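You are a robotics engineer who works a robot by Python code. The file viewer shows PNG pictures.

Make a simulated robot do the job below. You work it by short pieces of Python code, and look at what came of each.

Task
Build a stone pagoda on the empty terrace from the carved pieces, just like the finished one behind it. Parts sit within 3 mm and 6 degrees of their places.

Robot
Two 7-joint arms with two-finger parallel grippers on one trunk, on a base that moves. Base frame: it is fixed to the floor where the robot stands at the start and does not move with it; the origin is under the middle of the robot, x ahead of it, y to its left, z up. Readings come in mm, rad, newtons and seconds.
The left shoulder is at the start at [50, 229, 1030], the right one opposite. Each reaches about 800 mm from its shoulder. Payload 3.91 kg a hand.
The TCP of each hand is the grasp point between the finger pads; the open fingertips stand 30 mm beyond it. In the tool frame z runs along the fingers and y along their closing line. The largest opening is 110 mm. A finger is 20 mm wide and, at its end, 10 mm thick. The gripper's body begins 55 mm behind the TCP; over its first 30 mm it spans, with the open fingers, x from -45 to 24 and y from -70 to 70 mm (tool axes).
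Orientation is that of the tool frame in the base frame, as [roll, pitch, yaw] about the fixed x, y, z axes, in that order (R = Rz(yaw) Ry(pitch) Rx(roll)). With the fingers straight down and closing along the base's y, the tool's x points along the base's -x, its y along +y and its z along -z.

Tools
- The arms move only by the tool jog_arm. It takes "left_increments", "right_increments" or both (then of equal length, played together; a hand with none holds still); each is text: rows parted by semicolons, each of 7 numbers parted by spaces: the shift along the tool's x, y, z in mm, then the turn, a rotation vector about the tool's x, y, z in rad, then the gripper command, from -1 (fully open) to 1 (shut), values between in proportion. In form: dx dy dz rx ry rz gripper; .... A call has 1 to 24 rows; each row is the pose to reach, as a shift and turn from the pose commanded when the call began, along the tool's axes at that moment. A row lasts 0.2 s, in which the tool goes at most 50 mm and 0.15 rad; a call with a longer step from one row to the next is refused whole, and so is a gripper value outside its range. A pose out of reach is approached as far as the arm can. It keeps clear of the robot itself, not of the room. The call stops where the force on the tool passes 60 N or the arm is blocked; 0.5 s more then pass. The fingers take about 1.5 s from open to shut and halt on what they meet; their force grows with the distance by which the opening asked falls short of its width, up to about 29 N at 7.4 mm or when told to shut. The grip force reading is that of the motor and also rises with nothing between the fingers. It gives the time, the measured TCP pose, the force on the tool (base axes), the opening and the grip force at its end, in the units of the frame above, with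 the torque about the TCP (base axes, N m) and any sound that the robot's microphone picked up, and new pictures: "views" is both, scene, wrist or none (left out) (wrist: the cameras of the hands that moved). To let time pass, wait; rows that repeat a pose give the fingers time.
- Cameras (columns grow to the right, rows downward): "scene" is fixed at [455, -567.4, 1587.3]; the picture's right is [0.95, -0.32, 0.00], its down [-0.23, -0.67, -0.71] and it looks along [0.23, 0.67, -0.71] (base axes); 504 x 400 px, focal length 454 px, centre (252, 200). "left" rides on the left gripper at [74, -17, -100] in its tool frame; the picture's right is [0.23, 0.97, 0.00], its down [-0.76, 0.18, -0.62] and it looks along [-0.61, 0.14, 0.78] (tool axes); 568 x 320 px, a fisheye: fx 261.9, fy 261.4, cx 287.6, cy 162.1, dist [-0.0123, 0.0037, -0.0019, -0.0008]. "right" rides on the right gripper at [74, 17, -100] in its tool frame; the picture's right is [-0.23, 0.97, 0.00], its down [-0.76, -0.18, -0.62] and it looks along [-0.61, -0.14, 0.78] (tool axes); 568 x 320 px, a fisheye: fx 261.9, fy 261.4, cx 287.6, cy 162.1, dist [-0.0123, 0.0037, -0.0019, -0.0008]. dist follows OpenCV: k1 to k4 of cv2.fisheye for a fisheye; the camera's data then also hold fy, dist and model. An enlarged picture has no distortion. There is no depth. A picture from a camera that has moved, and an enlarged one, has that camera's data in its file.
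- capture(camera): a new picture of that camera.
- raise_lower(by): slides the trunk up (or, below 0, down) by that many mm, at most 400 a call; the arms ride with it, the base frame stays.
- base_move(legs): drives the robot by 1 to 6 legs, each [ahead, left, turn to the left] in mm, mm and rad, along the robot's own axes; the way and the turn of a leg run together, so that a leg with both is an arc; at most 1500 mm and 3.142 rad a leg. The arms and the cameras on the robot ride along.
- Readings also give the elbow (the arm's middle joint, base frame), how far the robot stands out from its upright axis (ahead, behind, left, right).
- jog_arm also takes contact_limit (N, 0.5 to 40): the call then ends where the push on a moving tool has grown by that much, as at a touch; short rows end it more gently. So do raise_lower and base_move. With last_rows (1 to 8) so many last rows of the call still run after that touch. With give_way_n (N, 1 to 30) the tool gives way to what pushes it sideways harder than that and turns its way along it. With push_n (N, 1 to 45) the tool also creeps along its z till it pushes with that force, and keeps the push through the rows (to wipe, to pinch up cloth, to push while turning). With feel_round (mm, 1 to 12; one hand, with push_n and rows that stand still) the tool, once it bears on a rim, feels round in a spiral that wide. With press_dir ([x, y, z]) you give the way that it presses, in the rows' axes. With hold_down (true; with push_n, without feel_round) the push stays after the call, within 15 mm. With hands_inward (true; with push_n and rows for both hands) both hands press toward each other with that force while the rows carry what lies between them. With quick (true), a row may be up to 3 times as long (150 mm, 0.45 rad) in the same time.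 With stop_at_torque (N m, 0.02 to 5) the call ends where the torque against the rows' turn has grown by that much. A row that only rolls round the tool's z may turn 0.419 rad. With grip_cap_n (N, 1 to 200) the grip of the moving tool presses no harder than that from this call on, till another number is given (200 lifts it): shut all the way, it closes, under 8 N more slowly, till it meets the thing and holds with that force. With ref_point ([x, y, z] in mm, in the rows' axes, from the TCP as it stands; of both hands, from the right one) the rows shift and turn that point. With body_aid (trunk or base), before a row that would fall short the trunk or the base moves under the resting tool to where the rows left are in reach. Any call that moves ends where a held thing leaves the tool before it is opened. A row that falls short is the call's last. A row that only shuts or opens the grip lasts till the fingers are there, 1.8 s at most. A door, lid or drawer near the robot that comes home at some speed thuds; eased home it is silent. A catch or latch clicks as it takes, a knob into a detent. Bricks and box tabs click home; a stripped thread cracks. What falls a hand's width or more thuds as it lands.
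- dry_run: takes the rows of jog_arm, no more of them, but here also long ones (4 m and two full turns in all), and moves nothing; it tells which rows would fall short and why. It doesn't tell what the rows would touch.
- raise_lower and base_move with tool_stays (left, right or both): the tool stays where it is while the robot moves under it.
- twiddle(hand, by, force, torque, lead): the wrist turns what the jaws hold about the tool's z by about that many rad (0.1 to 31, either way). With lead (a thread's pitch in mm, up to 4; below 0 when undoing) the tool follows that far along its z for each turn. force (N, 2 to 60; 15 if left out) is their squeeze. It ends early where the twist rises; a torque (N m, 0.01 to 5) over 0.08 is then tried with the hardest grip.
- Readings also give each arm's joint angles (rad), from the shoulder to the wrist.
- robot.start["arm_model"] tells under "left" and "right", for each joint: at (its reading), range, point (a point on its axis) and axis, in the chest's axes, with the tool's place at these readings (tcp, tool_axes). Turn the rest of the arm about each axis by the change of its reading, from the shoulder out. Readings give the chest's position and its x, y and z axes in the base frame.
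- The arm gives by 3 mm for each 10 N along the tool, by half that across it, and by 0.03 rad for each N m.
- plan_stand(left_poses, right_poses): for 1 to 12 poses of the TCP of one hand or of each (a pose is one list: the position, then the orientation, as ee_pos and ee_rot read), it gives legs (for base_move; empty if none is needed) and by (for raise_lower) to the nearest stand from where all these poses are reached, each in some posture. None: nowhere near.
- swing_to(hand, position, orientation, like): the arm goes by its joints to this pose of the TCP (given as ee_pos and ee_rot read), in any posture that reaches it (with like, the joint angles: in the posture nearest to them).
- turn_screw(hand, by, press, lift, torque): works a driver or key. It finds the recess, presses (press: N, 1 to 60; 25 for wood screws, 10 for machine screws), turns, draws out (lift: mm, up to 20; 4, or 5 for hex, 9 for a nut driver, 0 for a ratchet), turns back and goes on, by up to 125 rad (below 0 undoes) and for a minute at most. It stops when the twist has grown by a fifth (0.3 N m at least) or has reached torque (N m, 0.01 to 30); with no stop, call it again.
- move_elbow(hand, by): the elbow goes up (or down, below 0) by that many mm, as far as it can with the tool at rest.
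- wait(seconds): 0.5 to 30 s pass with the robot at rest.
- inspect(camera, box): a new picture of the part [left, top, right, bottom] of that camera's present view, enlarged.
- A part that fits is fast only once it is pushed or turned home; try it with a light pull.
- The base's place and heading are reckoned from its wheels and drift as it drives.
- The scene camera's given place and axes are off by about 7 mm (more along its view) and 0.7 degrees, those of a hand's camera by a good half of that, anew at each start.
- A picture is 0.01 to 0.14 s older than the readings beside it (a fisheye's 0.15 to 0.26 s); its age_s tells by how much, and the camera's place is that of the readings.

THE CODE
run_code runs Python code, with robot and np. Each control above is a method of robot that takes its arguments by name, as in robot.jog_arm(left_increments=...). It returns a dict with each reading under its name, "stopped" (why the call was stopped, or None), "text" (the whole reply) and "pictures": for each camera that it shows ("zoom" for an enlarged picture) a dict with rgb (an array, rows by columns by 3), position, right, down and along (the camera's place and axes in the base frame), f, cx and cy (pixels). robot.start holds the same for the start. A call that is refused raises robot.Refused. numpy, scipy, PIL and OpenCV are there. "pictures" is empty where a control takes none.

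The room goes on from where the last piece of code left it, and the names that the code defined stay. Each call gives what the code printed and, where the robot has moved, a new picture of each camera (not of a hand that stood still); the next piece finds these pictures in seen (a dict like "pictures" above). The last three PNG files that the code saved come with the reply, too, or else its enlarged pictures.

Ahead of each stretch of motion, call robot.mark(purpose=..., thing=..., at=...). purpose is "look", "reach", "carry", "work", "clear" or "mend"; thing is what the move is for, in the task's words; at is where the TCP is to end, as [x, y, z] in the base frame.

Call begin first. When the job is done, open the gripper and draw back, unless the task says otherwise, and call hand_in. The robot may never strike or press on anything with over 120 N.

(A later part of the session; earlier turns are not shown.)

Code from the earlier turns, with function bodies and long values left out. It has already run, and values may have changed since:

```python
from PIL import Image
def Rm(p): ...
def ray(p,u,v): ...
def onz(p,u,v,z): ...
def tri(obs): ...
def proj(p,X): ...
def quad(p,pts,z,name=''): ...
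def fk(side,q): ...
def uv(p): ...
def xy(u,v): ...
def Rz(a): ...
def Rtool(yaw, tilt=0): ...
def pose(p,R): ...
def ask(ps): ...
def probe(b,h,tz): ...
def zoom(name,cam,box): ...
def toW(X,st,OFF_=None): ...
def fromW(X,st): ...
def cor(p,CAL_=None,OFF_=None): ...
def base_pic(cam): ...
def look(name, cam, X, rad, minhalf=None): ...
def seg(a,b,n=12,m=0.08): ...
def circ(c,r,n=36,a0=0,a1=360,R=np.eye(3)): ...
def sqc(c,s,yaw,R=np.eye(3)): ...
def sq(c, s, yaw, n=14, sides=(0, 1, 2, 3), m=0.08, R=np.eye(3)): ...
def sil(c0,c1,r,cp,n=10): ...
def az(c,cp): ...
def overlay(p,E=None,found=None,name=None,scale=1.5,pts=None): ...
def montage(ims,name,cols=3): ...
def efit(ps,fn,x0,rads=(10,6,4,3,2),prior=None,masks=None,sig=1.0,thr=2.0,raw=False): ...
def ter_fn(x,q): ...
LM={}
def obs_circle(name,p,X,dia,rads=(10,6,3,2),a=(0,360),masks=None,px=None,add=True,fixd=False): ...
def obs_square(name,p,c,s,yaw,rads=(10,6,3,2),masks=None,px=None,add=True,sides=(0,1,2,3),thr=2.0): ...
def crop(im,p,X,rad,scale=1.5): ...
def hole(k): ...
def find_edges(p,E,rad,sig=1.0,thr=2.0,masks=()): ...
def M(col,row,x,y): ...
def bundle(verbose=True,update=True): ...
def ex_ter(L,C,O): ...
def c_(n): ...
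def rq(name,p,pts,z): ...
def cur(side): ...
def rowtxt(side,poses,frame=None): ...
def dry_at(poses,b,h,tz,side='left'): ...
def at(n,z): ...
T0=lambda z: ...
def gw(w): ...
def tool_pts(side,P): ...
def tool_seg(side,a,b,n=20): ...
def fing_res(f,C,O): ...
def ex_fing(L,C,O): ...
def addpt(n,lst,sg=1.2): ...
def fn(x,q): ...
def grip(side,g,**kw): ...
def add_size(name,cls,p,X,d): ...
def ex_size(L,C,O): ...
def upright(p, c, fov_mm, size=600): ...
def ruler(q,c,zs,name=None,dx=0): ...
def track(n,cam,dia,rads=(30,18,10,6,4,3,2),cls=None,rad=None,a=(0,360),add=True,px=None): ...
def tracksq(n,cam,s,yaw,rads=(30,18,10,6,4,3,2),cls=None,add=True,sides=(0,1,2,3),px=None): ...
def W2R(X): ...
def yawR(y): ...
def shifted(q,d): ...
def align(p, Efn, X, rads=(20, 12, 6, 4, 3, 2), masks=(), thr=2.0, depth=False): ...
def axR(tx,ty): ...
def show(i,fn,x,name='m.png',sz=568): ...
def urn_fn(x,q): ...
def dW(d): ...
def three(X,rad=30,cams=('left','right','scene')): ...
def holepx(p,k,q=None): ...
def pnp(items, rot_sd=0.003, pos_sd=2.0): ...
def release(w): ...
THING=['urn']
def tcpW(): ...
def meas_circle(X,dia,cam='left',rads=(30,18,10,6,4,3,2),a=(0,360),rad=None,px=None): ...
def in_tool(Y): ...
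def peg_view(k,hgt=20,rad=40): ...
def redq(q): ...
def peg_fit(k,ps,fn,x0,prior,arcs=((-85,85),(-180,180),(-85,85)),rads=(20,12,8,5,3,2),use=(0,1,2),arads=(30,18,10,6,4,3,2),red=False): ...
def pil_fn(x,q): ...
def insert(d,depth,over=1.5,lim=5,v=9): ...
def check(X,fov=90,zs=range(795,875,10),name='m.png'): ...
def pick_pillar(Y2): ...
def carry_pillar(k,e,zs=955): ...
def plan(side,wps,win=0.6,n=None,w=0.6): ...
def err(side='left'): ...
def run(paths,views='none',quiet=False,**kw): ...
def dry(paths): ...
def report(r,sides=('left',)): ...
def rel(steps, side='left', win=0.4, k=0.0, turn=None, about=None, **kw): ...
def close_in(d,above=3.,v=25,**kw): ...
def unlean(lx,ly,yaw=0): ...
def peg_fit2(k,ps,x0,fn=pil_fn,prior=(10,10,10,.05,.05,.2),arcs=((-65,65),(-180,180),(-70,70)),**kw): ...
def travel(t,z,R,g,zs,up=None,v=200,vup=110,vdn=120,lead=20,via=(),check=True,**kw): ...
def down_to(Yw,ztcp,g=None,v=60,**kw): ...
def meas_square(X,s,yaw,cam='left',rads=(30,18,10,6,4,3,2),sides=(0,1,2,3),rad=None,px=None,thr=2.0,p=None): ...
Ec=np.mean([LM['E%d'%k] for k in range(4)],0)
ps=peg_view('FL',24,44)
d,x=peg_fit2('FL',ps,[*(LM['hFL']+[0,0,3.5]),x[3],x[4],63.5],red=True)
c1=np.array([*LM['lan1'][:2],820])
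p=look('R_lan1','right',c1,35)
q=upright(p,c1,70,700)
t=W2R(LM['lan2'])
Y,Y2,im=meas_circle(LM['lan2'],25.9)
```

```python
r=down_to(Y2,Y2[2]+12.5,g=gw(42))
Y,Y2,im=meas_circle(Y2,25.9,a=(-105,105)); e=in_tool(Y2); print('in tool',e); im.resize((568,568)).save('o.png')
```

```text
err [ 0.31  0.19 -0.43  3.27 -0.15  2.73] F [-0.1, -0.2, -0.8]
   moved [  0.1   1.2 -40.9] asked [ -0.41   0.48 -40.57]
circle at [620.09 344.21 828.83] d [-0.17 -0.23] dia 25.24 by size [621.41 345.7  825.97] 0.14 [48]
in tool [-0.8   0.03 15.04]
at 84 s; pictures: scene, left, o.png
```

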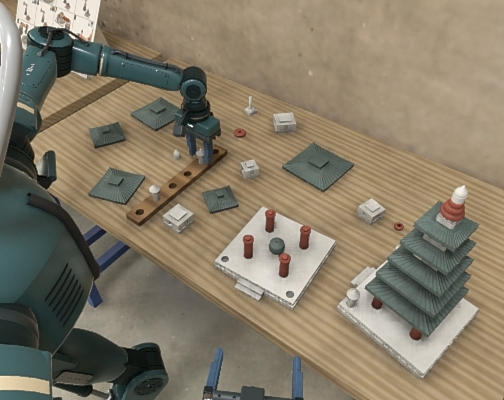

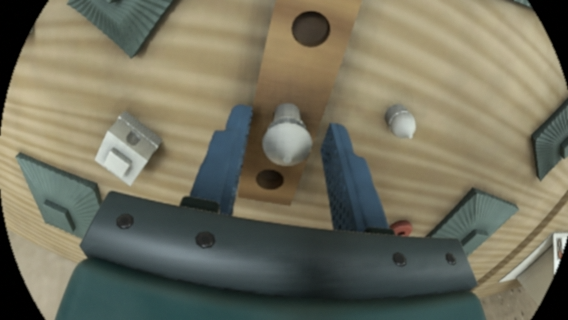

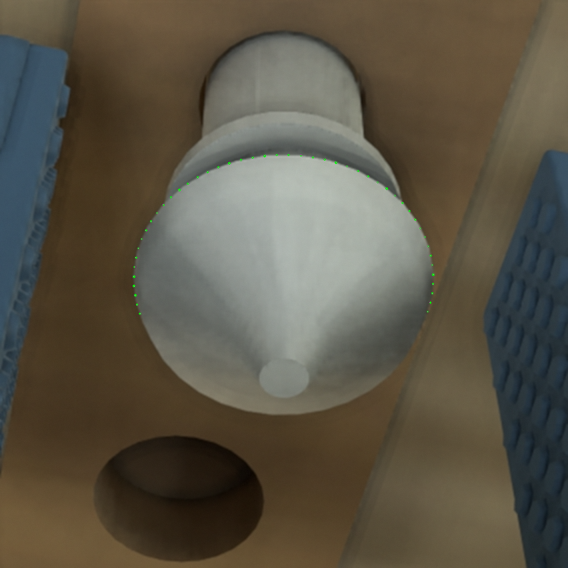

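```python
r=grip('left',1.)
def carry_lantern(k,e,zs):
    t=W2R(LM['h'+k]); t[:2]-=(Rtool(35)@[e[0],0,0])[:2]; t[:2]+=[0.3,-1.2]
    robot.mark(purpose='carry',thing='lantern',at=[t[0],t[1],848])
    return travel(t,802.4+42.5+e[2]+8.5,Rtool(35),None,zs=zs,vup=80,up=45,lead=8,vdn=90)
r=carry_lantern('lanR',e,zs=940)
def lan_fn(x,q):
    b=x[:3]; R=axR(x[3],x[4]); ax=R[:,2]; cp=q['position']; a0=az(b,cp)
    if q['cam']=='left': return np.vstack([circ(b+ax*x[5],12.95,24,a0-60,a0+60,R),circ(b+ax*(x[5]+13.4),2,16,R=R),circ(b+ax*1.2,8,24,a0-70,a0+70,R),sil(b+ax*3,b+ax*18,8,cp,10)])
    if q['cam']=='right': return np.vstack([sil(b+ax*3,b+ax*25,8,cp,18),circ(b,6.8,12,a0-50,a0+50,R)])
    return np.vstack([circ(b+ax*1.2,8,20,a0-65,a0+65,R),sil(b+ax*3,b+ax*18,8,cp,12)])
ps=peg_view('lanR',24,40)
b=tool_pts('left',[e[0],0,e[2]+42.5])
d,x=peg_fit('lanR',ps,lan_fn,[*b,0,0,42.5],[10,10,10,.05,.05,.2],arcs=((-70,70),(-180,180),(-80,80)),rads=(20,12,8,5,3,2))
montage([Image.fromarray(ps[0]['rgb']),Image.fromarray(upright(ps[1],LM['hlanR']+[0,0,24],75,568)['rgb']),Image.fromarray(ps[2]['rgb'])],'raw.png')
```

```text
left t 84.3 pos [623.9 344.  840.9] yaw 35.16 z [0.0001, 0.0033, -1.0] F [-0.3, -0.3, -0.8] T [0.0, 0.01, -0.01] w 23.8 gf 28.7
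   q [1.567, 1.349, -1.909, 1.588, 1.562, -1.23, 0.855] elbow [345.8, 393.5, 1129.5] chest [205.9, -135.8, 1138.6]
23 rows; every row is in reach
left t 89.2 pos [ 687.8 -111.9  867.2] yaw 35.16 z [0.0001, 0.0033, -1.0] F [-0.1, -0.1, 0.0] T [-0.02, -0.01, 0.05] w 23.7 gf 28.9
   q [1.604, 0.241, -1.868, 1.443, 1.639, -1.29, 1.805] elbow [565.4, 149.6, 1138.8] chest [206.1, -135.8, 1135.5]
   err [-0.4   1.27 -1.24  3.27 -0.15  2.73] F [-0.1, -0.1, 0.0]
  align left [-0.32  1.34  0.39] med 0.06 48 / 48
  align right [ 0.2  -0.26 -0.53] med 0.51 43 / 48
  align scene [0.09 0.04 0.05] med 0.09 48 / 48
foot-hole [-0.05  0.04  9.67] lean deg [0.56 0.95] [42.44] 0.25 [79, 46, 18]
at 89 s; pictures: scene, left, m.png, raw.png
```

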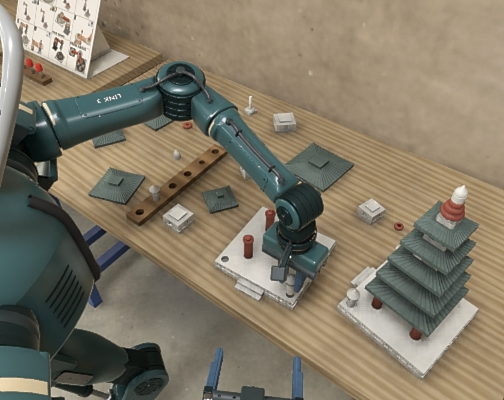

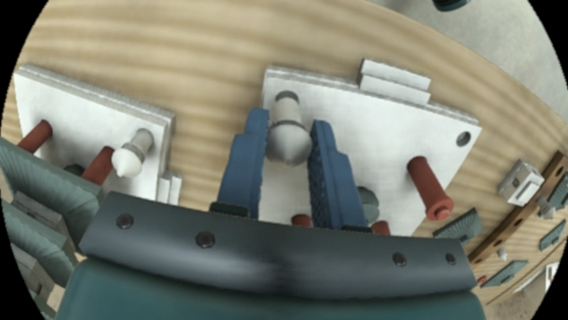

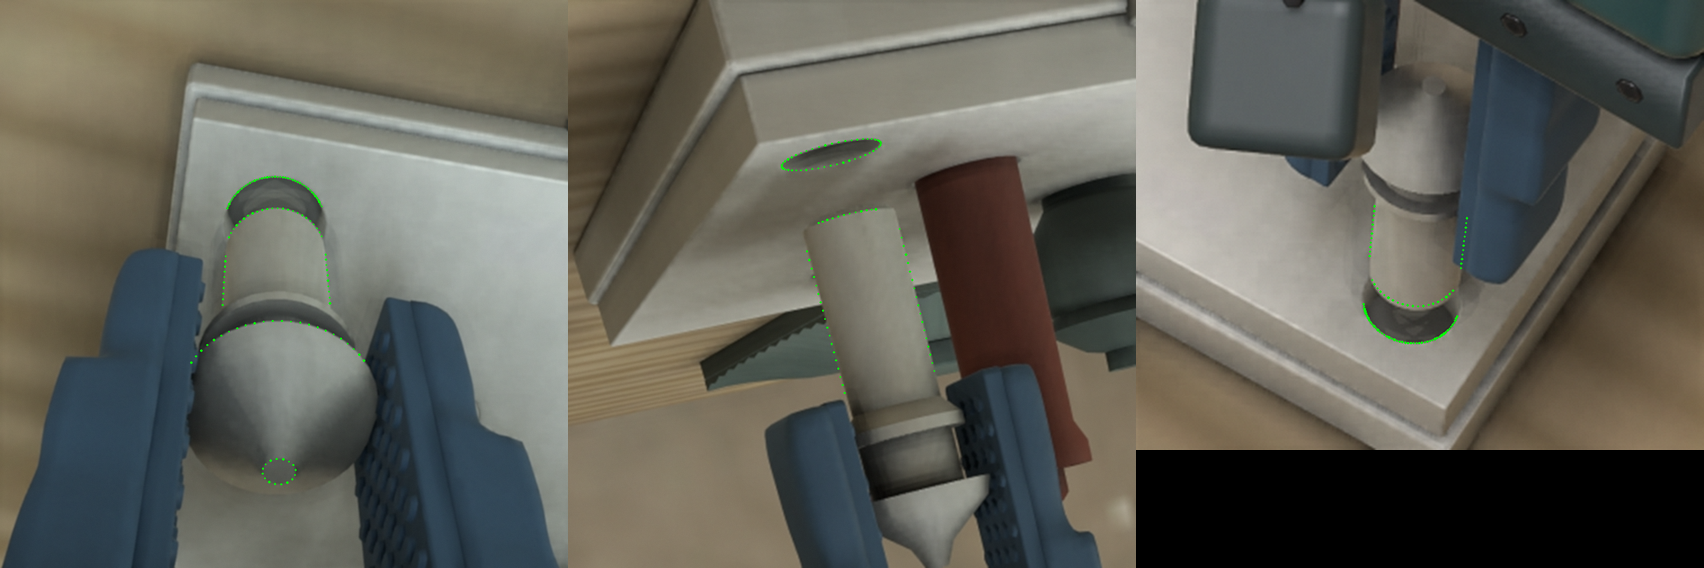

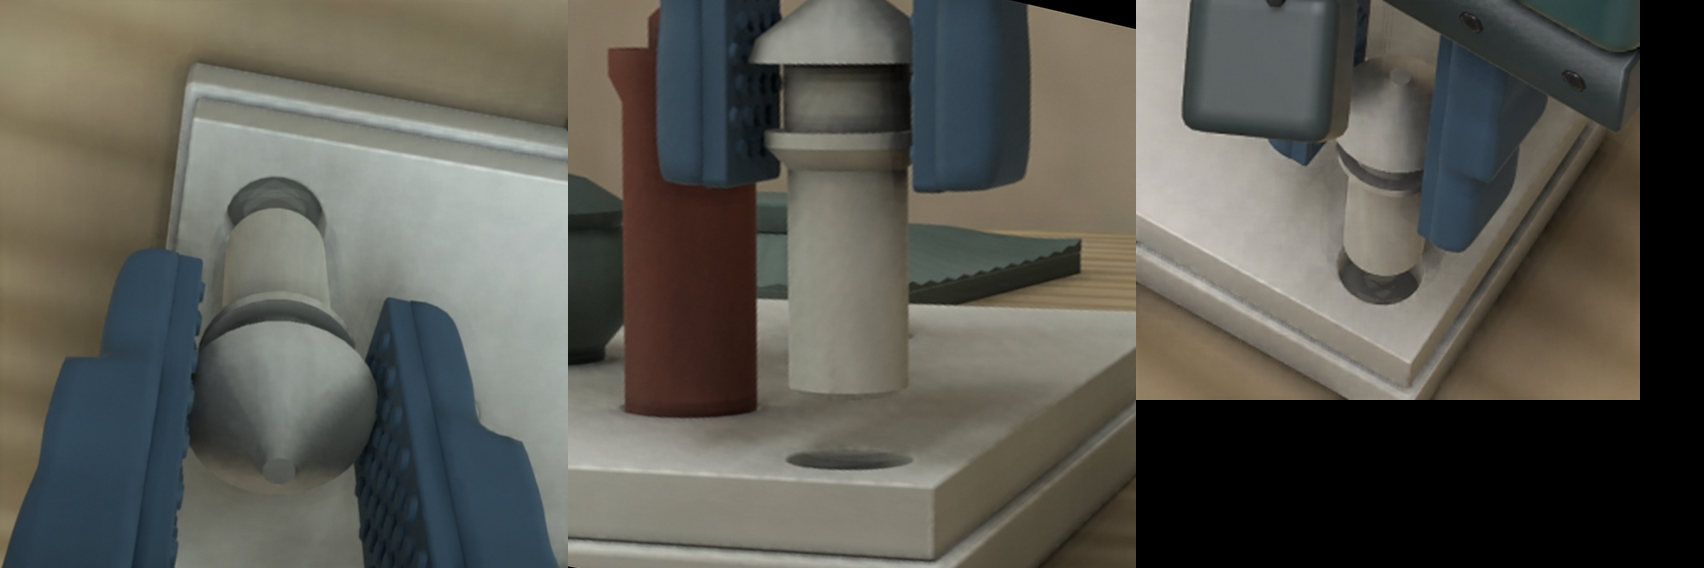

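```python
r=close_in(d,above=2.0,v=18)
ps=peg_view('lanR',20,34)
d,x=peg_fit('lanR',ps,lan_fn,[*(LM['hlanR']+[0,0,3.2]),x[3],x[4],42.5],[10,10,10,.05,.05,.2],arcs=((-65,65),(-180,180),(-70,70)),rads=(6,4,3,2),arads=(14,8,4,3,2))
montage([Image.fromarray(ps[0]['rgb']),Image.fromarray(upright(ps[1],LM['hlanR']+[0,0,8],40,568)['rgb']),Image.fromarray(ps[2]['rgb'])],'raw.png')
```

```text
err [-1.15  1.31 -2.16  2.45 -0.72  2.73] F [0.2, 0.8, -0.8]
   moved [-0.7  0.  -8.6] asked [ 0.05 -0.04 -7.67]
  align left [-0.94  0.88  0.03] med 0.41 48 / 48
  align right [ 0.21 -0.29 -0.66] med 0.25 35 / 48
  align scene [0.16 0.14 0.13] med 0.14 48 / 48
foot-hole [-1.74  0.33  2.82] lean deg [1.43 1.4 ] [42.51] 0.32 [19, 3, 22]
at 91 s; pictures: scene, left, m.png, raw.png
```

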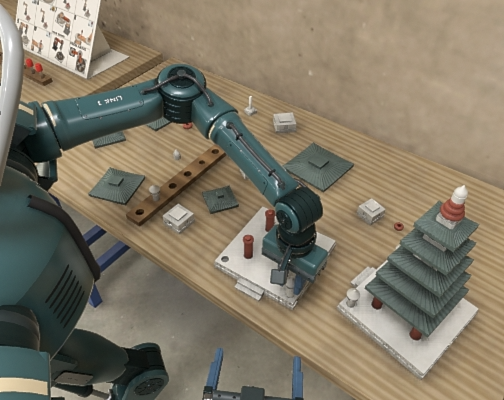

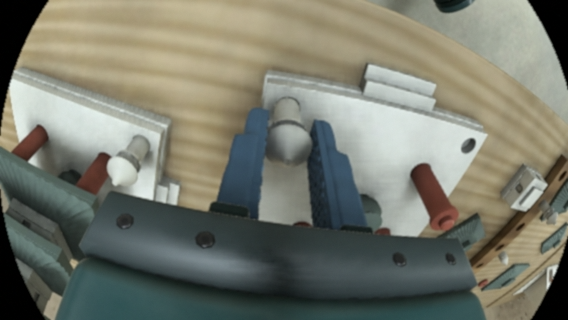

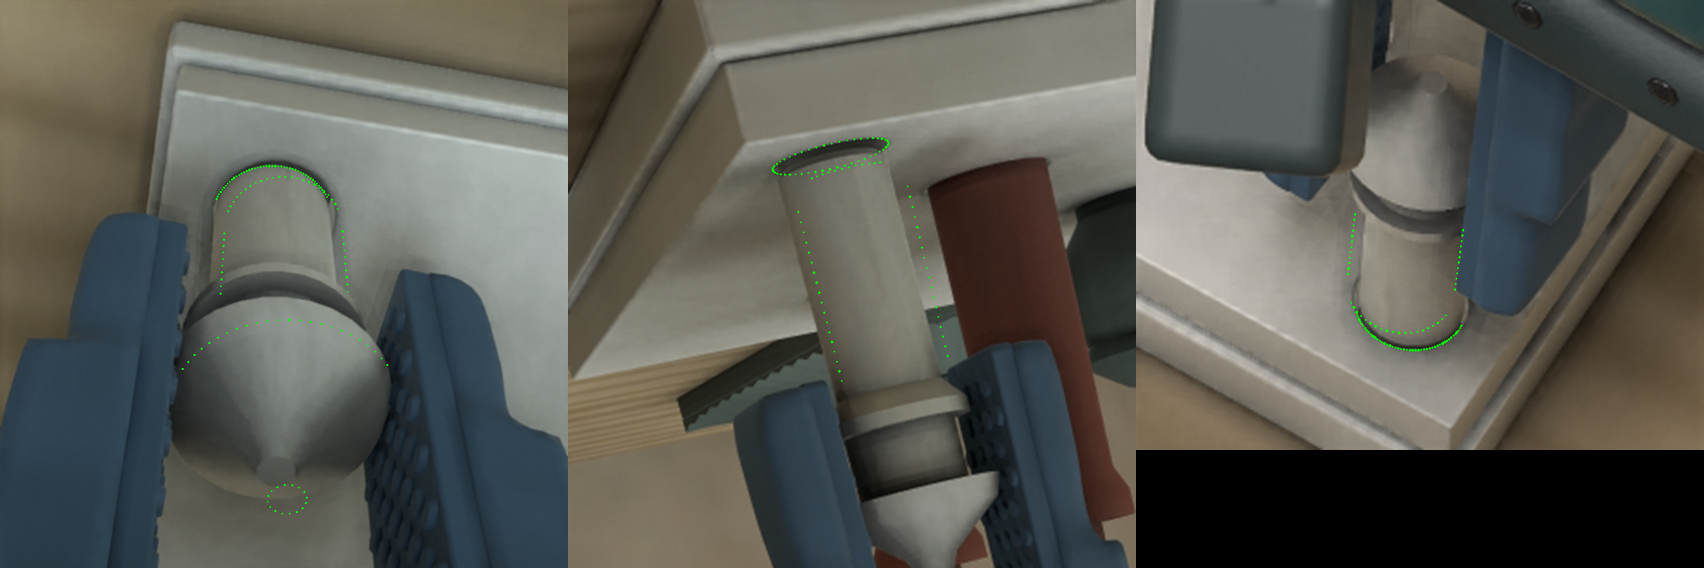

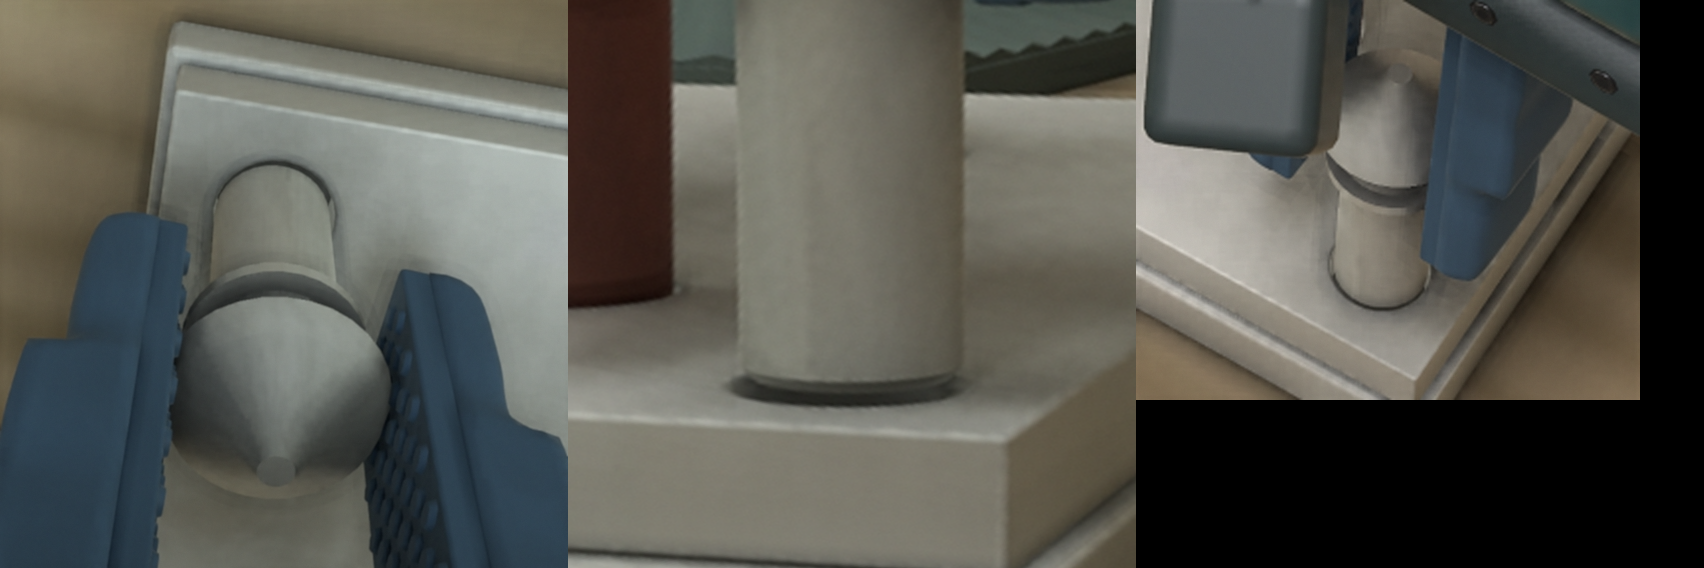

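```python
r=rel([([-0.25,0.2,-1],None,8),([-0.25,0.2,-12.5],None,9)],contact_limit=5)
check(LM['hlanR']+[0,0,25],fov=80)
```

```text
left t 93.2 pos [ 687.9 -112.5  850.4] yaw 35.16 z [0.0001, 0.0033, -1.0] F [0.5, 0.7, 0.8] T [0.03, -0.01, 0.0] w 23.7 gf 28.9
   q [1.569, 0.232, -1.878, 1.428, 1.613, -1.267, 1.806] elbow [563.0, 142.9, 1128.0] chest [206.0, -135.8, 1135.5]
STOPPED stopped in row 10 (left hand): the force on the tool changed by as much as was asked; the commanded pose now lies on the row's line, as far along as the tool got
    ["stopped in row 10 (left hand): the force on the tool changed by as much as was asked; the commanded pose now lies on the row's line, as far along as the tool got"]
   err [ 0.    0.    0.    3.27 -0.15  2.73] F [0.5, 0.7, 0.8]
   moved [ 0.8 -0.6 -8.2] asked [ -0.25   0.2  -12.5 ]
at 93 s; pictures: scene, left, m.png
```

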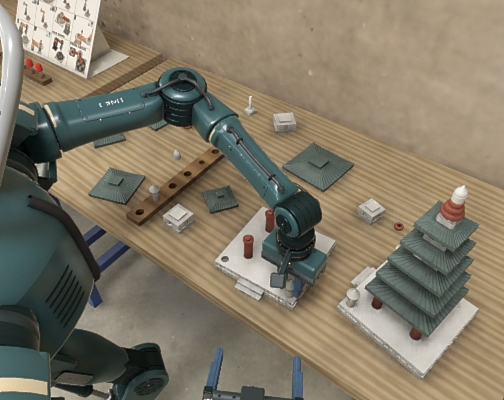

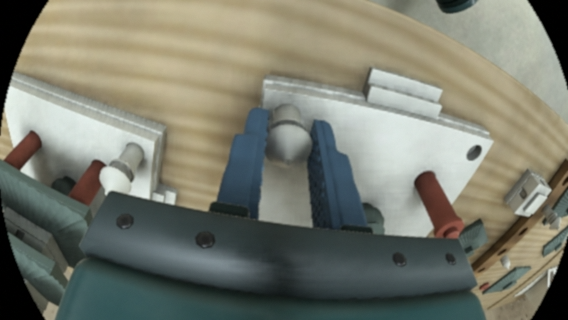

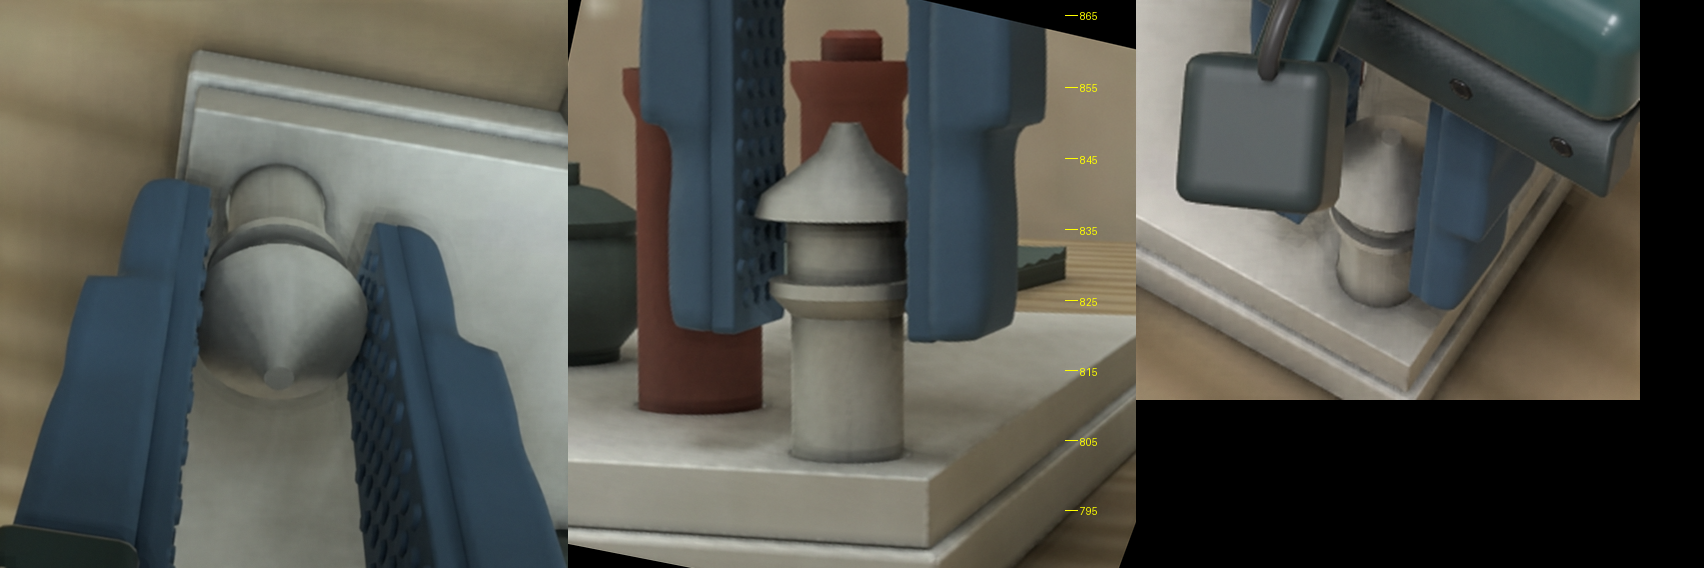

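```python
r=release(40)
t=W2R(LM['lan1'])
robot.mark(purpose='reach',thing='lantern',at=[t[0],t[1],841])
r=travel(t,878,Rtool(35),gw(46),zs=922,up=62,lead=10)
Y,Y2,im=meas_circle(LM['lan1'],25.9,a=(-105,105)); print(in_tool(Y2)); im.resize((568,568)).save('o.png')
```

```text
left t 94.0 pos [ 687.6 -113.   850.3] yaw 35.16 z [0.0001, 0.0033, -1.0] F [-0.2, 0.4, -0.2] T [0.02, -0.01, 0.01] w 39.7 gf 0.0
   q [1.569, 0.23, -1.878, 1.428, 1.611, -1.267, 1.808] elbow [563.0, 142.9, 1128.0] chest [206.1, -135.8, 1135.5]
18 rows; every row is in reach
left t 97.8 pos [488.3 247.8 878.2] yaw 35.04 z [0.0013, 0.0016, -1.0] F [-0.1, -0.6, -0.4] T [0.0, 0.0, 0.03] w 45.6 gf 0.0
   q [1.721, 1.703, -1.972, 2.304, 1.382, -1.396, 1.236] elbow [236.5, 403.5, 1125.5] chest [206.1, -135.8, 1135.1]
   err [ 2.11 -0.21  0.2   1.63 -1.3   0.73] F [-0.1, -0.6, -0.4]
circle at [482.21 248.54 828.  ] d [-1.14 -0.16] dia 25.75 by size [482.5  248.88 827.15] 0.16 [47]
[ 2.31  1.99 51.05]
at 98 s; pictures: scene, left, o.png
```

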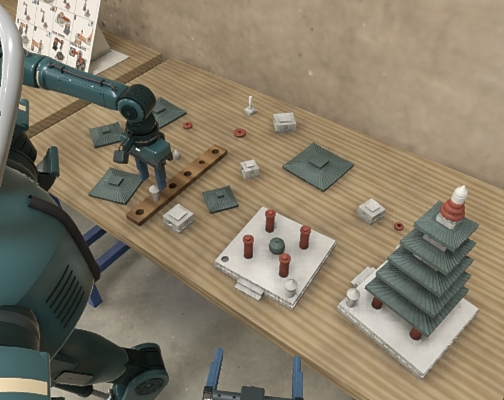

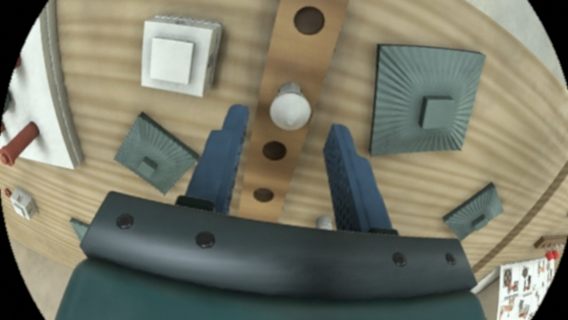

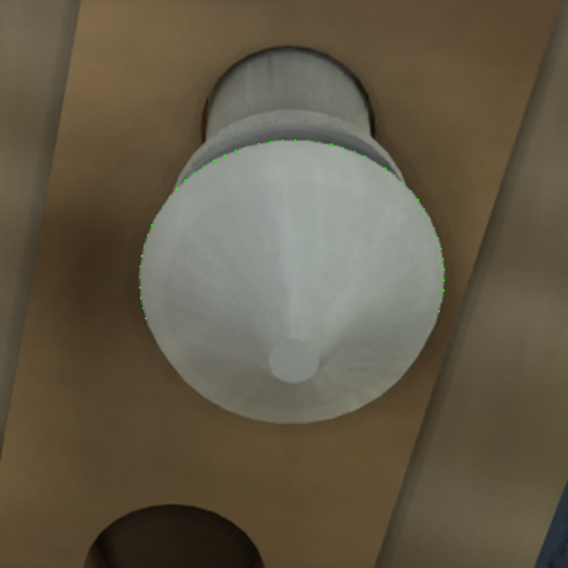

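```python
r=down_to(Y2,Y2[2]+12.5,g=gw(42))
Y,Y2,im=meas_circle(Y2,25.9,a=(-105,105)); e=in_tool(Y2); print('in tool',e); im.resize((568,568)).save('o.png')
assert abs(e[1])<1.6 and abs(e[0])<4
r=grip('left',1.)
r=carry_lantern('lanL',e,zs=902)
ps=peg_view('lanL',24,40)
b=tool_pts('left',[e[0],0,e[2]+42.5])
d,x=peg_fit('lanL',ps,lan_fn,[*b,0,0,42.5],[10,10,10,.05,.05,.2],arcs=((-70,70),(-180,180),(-80,80)),rads=(20,12,8,5,3,2))
```

```text
err [-0.13 -0.19  0.15  1.63 -1.3   0.73] F [0.5, -0.4, 0.6]
   moved [ -5.2   0.4 -38.6] asked [ -2.96   0.39 -38.55]
circle at [484.37 249.83 827.15] d [1.87 0.95] dia 26.15 by size [483.84 249.25 828.23] 0.17 [48]
in tool [-3.12 -1.77 11.37]
Traceback (most recent call last):
  File "code73", line 4, in <module>
    assert abs(e[1])<1.6 and abs(e[0])<4
           ^^^^^^^^^^^^^^^^^^^^^^^^^^^^^
AssertionError
at 99 s; pictures: scene, left, o.png
```

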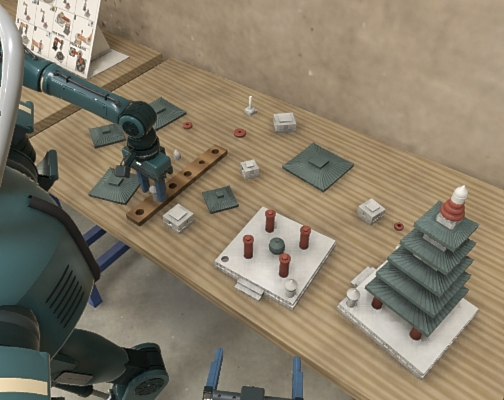

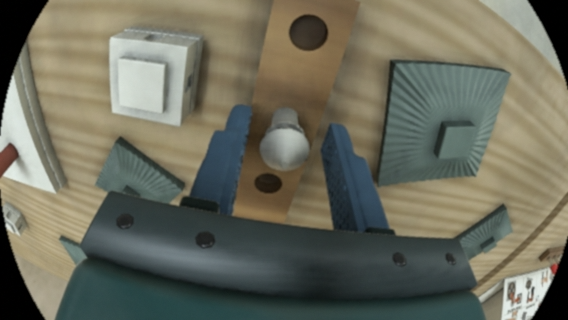

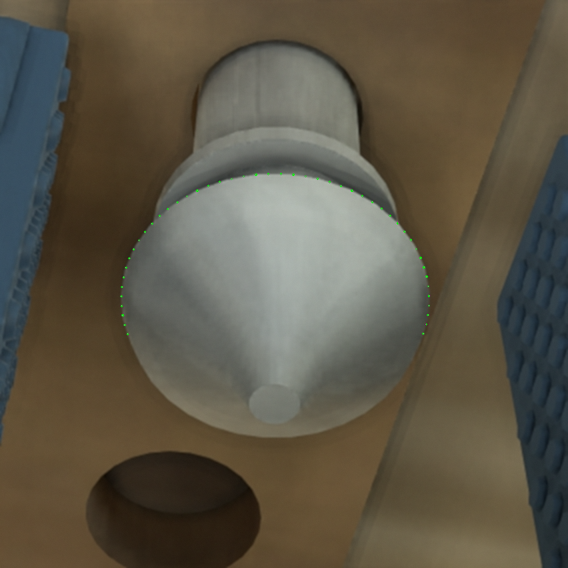

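```python
dv=Y2-tcpW(); dv[2]=0
r=rel([(dv*0.85,gw(35),12)],quiet=True)
Y,Y2,im=meas_circle(Y2,25.9,a=(-105,105)); e=in_tool(Y2); print('in tool',e)
assert abs(e[1])<1.6 and abs(e[0])<4
r=grip('left',1.)
r=carry_lantern('lanL',e,zs=902)
ps=peg_view('lanL',24,40)
b=tool_pts('left',[e[0],0,e[2]+42.5])
d,x=peg_fit('lanL',ps,lan_fn,[*b,0,0,42.5],[10,10,10,.05,.05,.2],arcs=((-70,70),(-180,180),(-80,80)),rads=(20,12,8,5,3,2))
```

```text
err [-0.87  1.2  -0.15  1.63 -1.3   0.73] F [0.1, 0.0, -0.2]
   moved [ 2.3  1.7 -0.3] asked [3.04 0.31 0.  ]
circle at [482.48 249.56 828.23] d [-1.36  0.31] dia 26.01 by size [482.26 249.32 828.69] 0.15 [48]
in tool [ 0.99 -0.87 10.61]
left t 101.6 pos [485.4 249.9 839.4] yaw 35.04 z [0.0013, 0.0016, -1.0] F [-0.1, 0.3, 0.3] T [0.02, -0.06, 0.0] w 24.1 gf 29.2
   q [1.634, 1.665, -2.042, 2.262, 1.295, -1.264, 1.257] elbow [248.5, 405.9, 1125.5] chest [206.1, -135.8, 1135.1]
15 rows; every row is in reach
left t 105.0 pos [590.8  13.3 863.6] yaw 35.04 z [0.0013, 0.0016, -1.0] F [-0.8, -0.9, -0.1] T [-0.01, 0.03, -0.01] w 24.1 gf 29.3
   q [1.641, 0.726, -1.944, 2.039, 1.468, -1.257, 1.934] elbow [502.9, 284.7, 1148.7] chest [205.7, -135.5, 1136.5]
   err [-0.85 -0.49 -0.41  1.63 -1.3   0.73] F [-0.8, -0.9, -0.1]
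  align left [-2.83 -0.66 -1.14] med 0.11 48 / 48
  align right [ 0.01 -0.07 -0.43] med 0.27 47 / 48
  align scene [0.07 0.05 0.05] med 0.08 48 / 48
foot-hole [-1.83 -2.36  2.29] lean deg [6.17 8.2 ] [33.93] 0.4 [71, 25, 12]
at 105 s; pictures: scene, left, m.png
```

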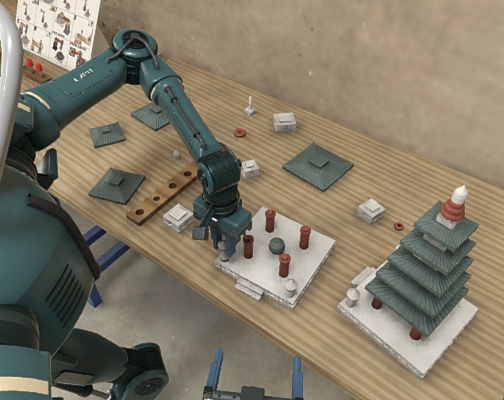

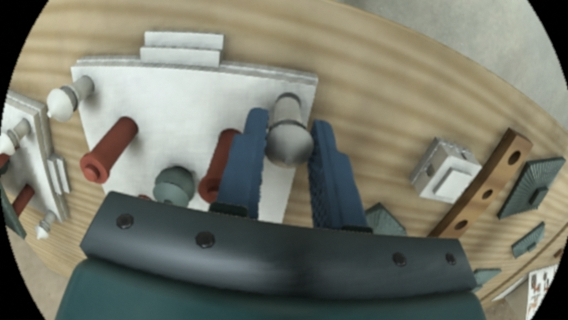

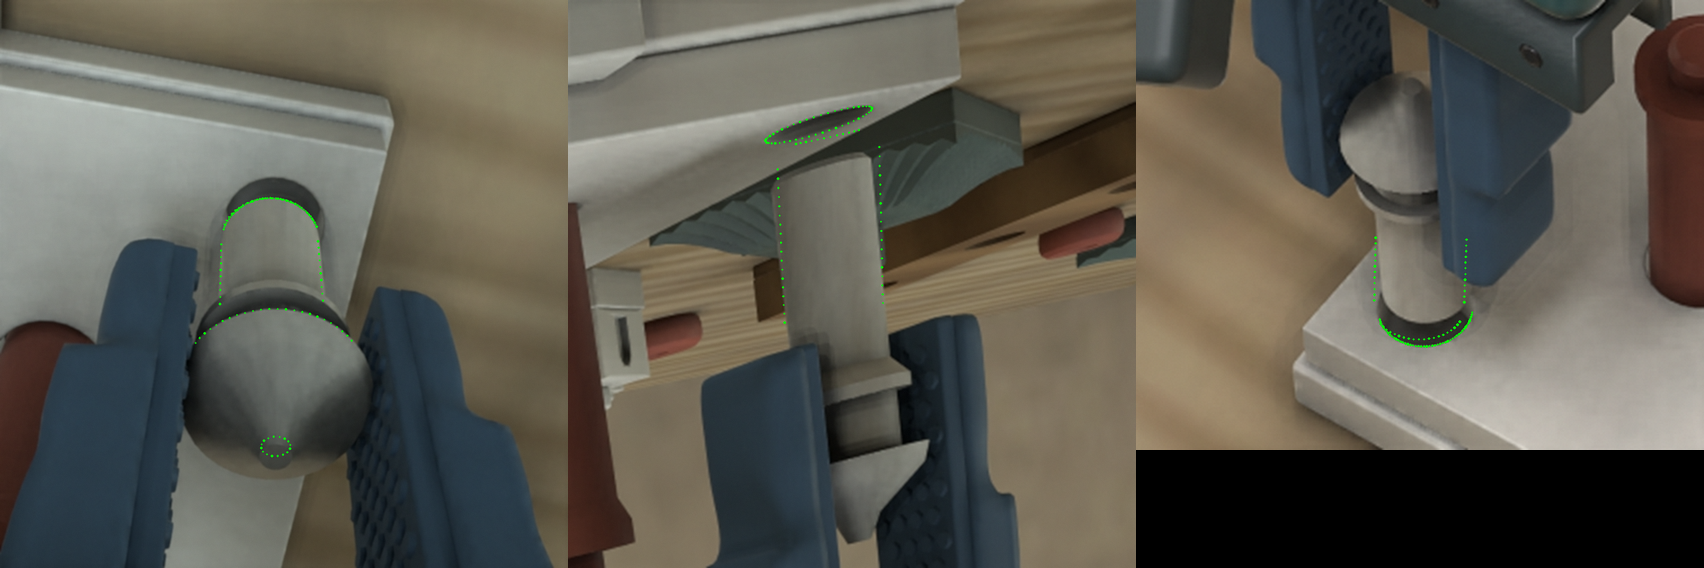

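```python
d,x=peg_fit('lanL',ps,lan_fn,[*(LM['hlanL']+[0,-1,8]),0,0,42.5],[10,10,10,.05,.05,.1],arcs=((-60,60),(-180,180),(-70,70)),rads=(12,8,5,3,2),arads=(9,6,4,3,2))
```

```text
align left [-0.42  1.22  0.32] med 0.12 48 / 48
  align right [ 0.01 -0.07 -0.43] med 0.27 47 / 48
  align scene [0.07 0.05 0.05] med 0.08 48 / 48
foot-hole [ 0.15 -0.77  6.69] lean deg [0.37 1.17] [42.5] 0.23 [82, 46, 22]
at 105 s; pictures: m.png
```

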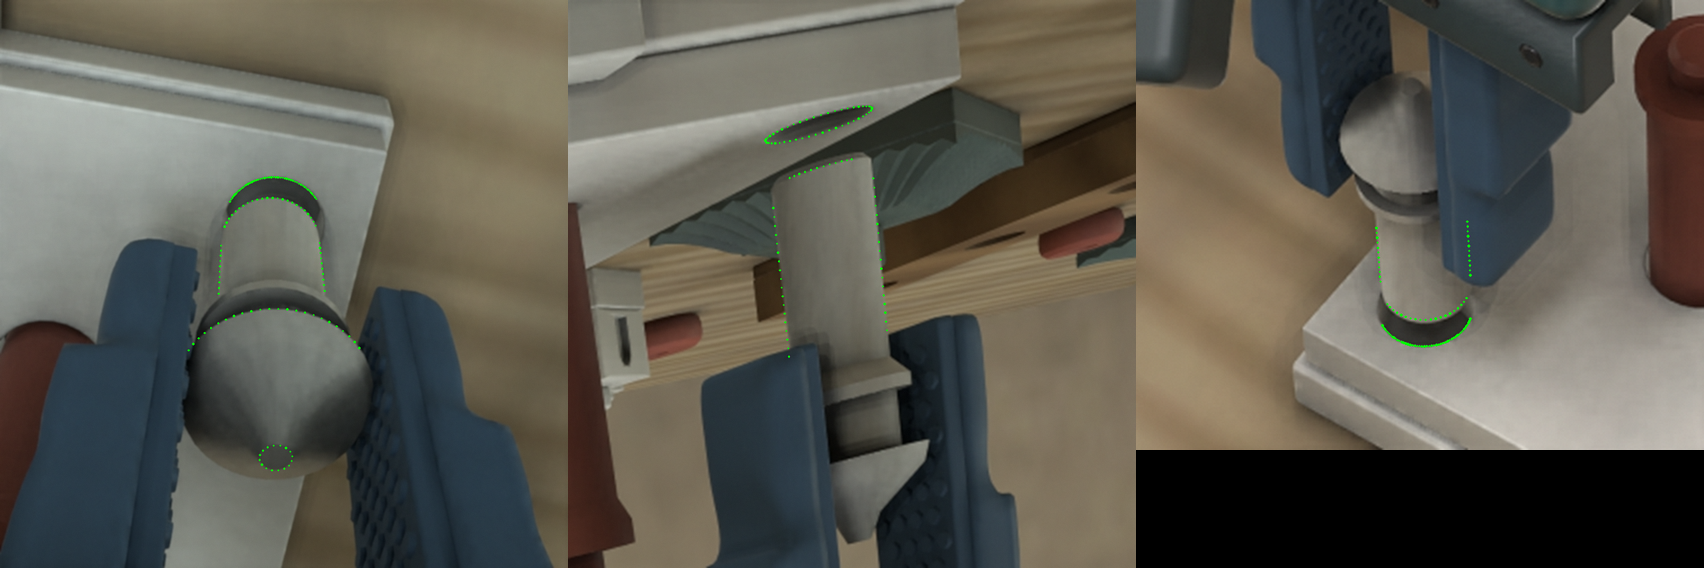

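```python
r=insert([0.15,-0.65,6.2],10,lim=4)
check(LM['hlanL']+[0,0,25],fov=80)
```

```text
left t 107.6 pos [590.8  14.2 848.7] yaw 35.04 z [0.0007, 0.0025, -1.0] F [0.0, 0.9, 2.1] T [0.06, 0.04, 0.02] w 24.1 gf 29.4
   q [1.607, 0.719, -1.957, 2.021, 1.433, -1.236, 1.936] elbow [502.9, 280.8, 1137.6] chest [205.4, -135.6, 1136.6]
   err [-0.71 -0.25  2.39  2.45 -0.72  0.73] F [0.0, 0.9, 2.1]
   moved [  0.    0.9 -14.9] asked [ -0.15   0.65 -17.7 ]
at 108 s; pictures: scene, left, m.png
```

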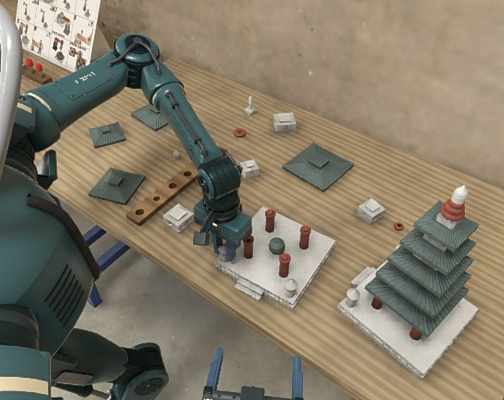

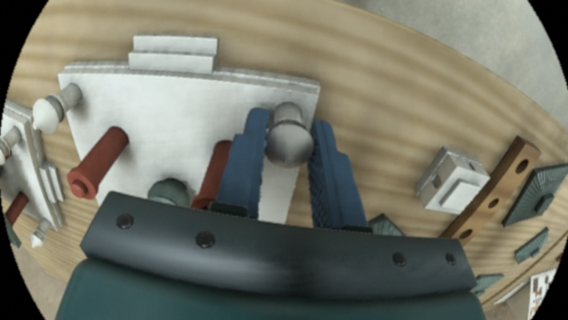

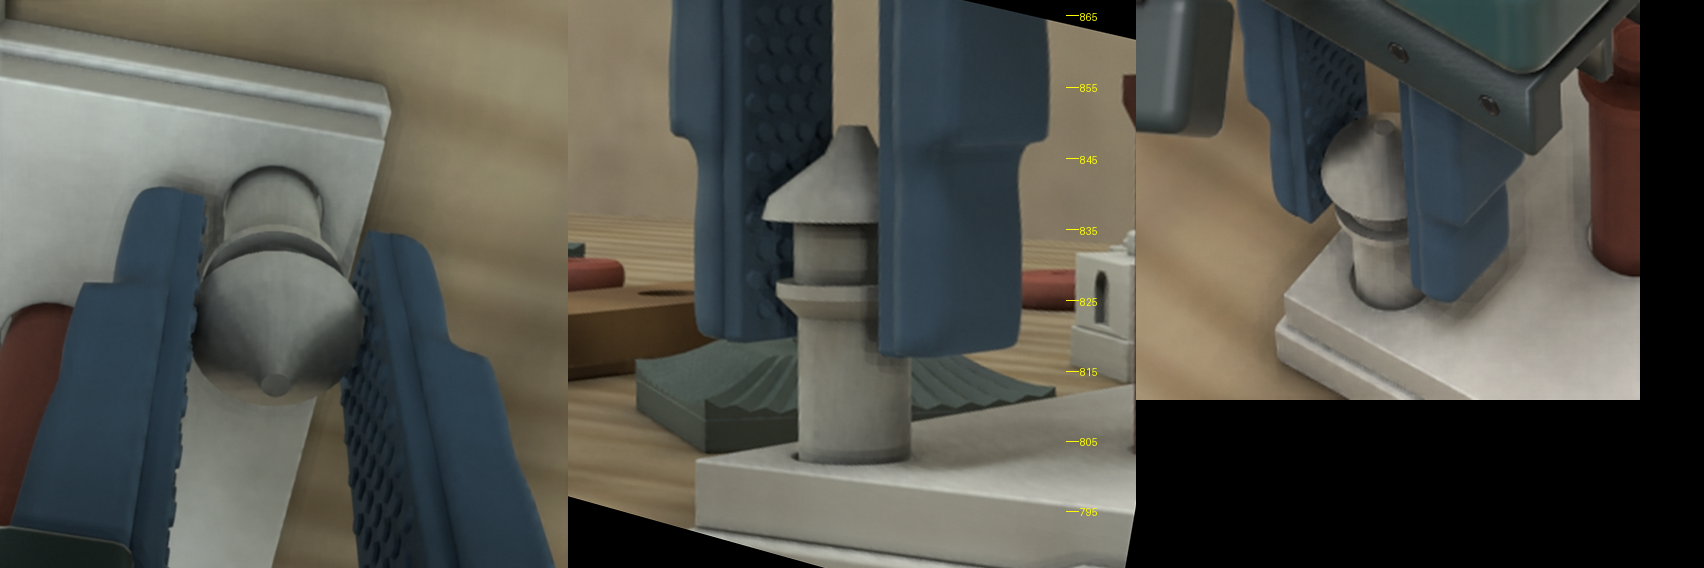

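```python
r=release(40)
ZT=781.0
RO={'roofA':dict(s=136,b=39.5,yaw=28.8),'roofB':dict(s=120,b=33,yaw=29.2),'roofE':dict(s=104,b=27,yaw=53),'roofC':dict(s=88,b=20,yaw=5.8),'roofD':dict(s=72,b=14,yaw=1.1)}
LM['roofA']=np.mean([onz(c_('b'),u,v,790.6) for u,v in [(45,183),(232,42),(475,169),(293,327)]],0)
LM['roofC']=np.mean([onz(c_('d'),u,v,790.6) for u,v in [(244,143),(395,106),(432,193),(277,231)]],0)
LM['roofD']=np.mean([onz(c_('f'),u,v,790.6) for u,v in [(203,172),(331,141),(374,232),(242,266)]],0)
LM['roofE']=Ec; LM['roofB']=np.mean([onz(c_('e'),u,v,790.6) for u,v in [(28,139),(183,58),(310,132),(160,222)]],0)
for n in RO: print(n,LM[n])
ims=[]
for n in ['roofD','roofE']:
    c1=np.array([*LM[n][:2],795]); p=look('R_'+n,'right',c1,RO[n]['s']*.7); q=upright(p,c1,RO[n]['s']*1.2,850); ims.append(ruler(q,c1,range(780,815,5),dx=0).crop((0,250,850,600)))
montage(ims,'r.png',2)
p=look('S_roofA','scene',LM['roofA']+[0,0,12],45); Image.fromarray(p['rgb']).resize((1008,800),Image.BICUBIC).save('s.png')
p=look('S_roofB','scene',LM['roofB'],80); Image.fromarray(p['rgb']).save('s2.png')
```

```text
left t 108.2 pos [591.1  13.6 845.4] yaw 35.04 z [0.0007, 0.0025, -1.0] F [0.2, -0.6, 0.1] T [-0.01, 0.0, 0.02] w 39.8 gf 0.0
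   q [1.604, 0.717, -1.96, 2.019, 1.429, -1.232, 1.937] elbow [503.3, 283.6, 1139.9] chest [205.6, -135.5, 1136.5]
roofA [913.12 244.98 790.6 ]
roofB [556.13 619.45 790.6 ]
roofE [397.88 338.55 790.56]
roofC [396.81 561.96 790.6 ]
roofD [631.72 208.37 790.6 ]
at 108 s; pictures: scene, left, r.png, s.png, s2.png
```

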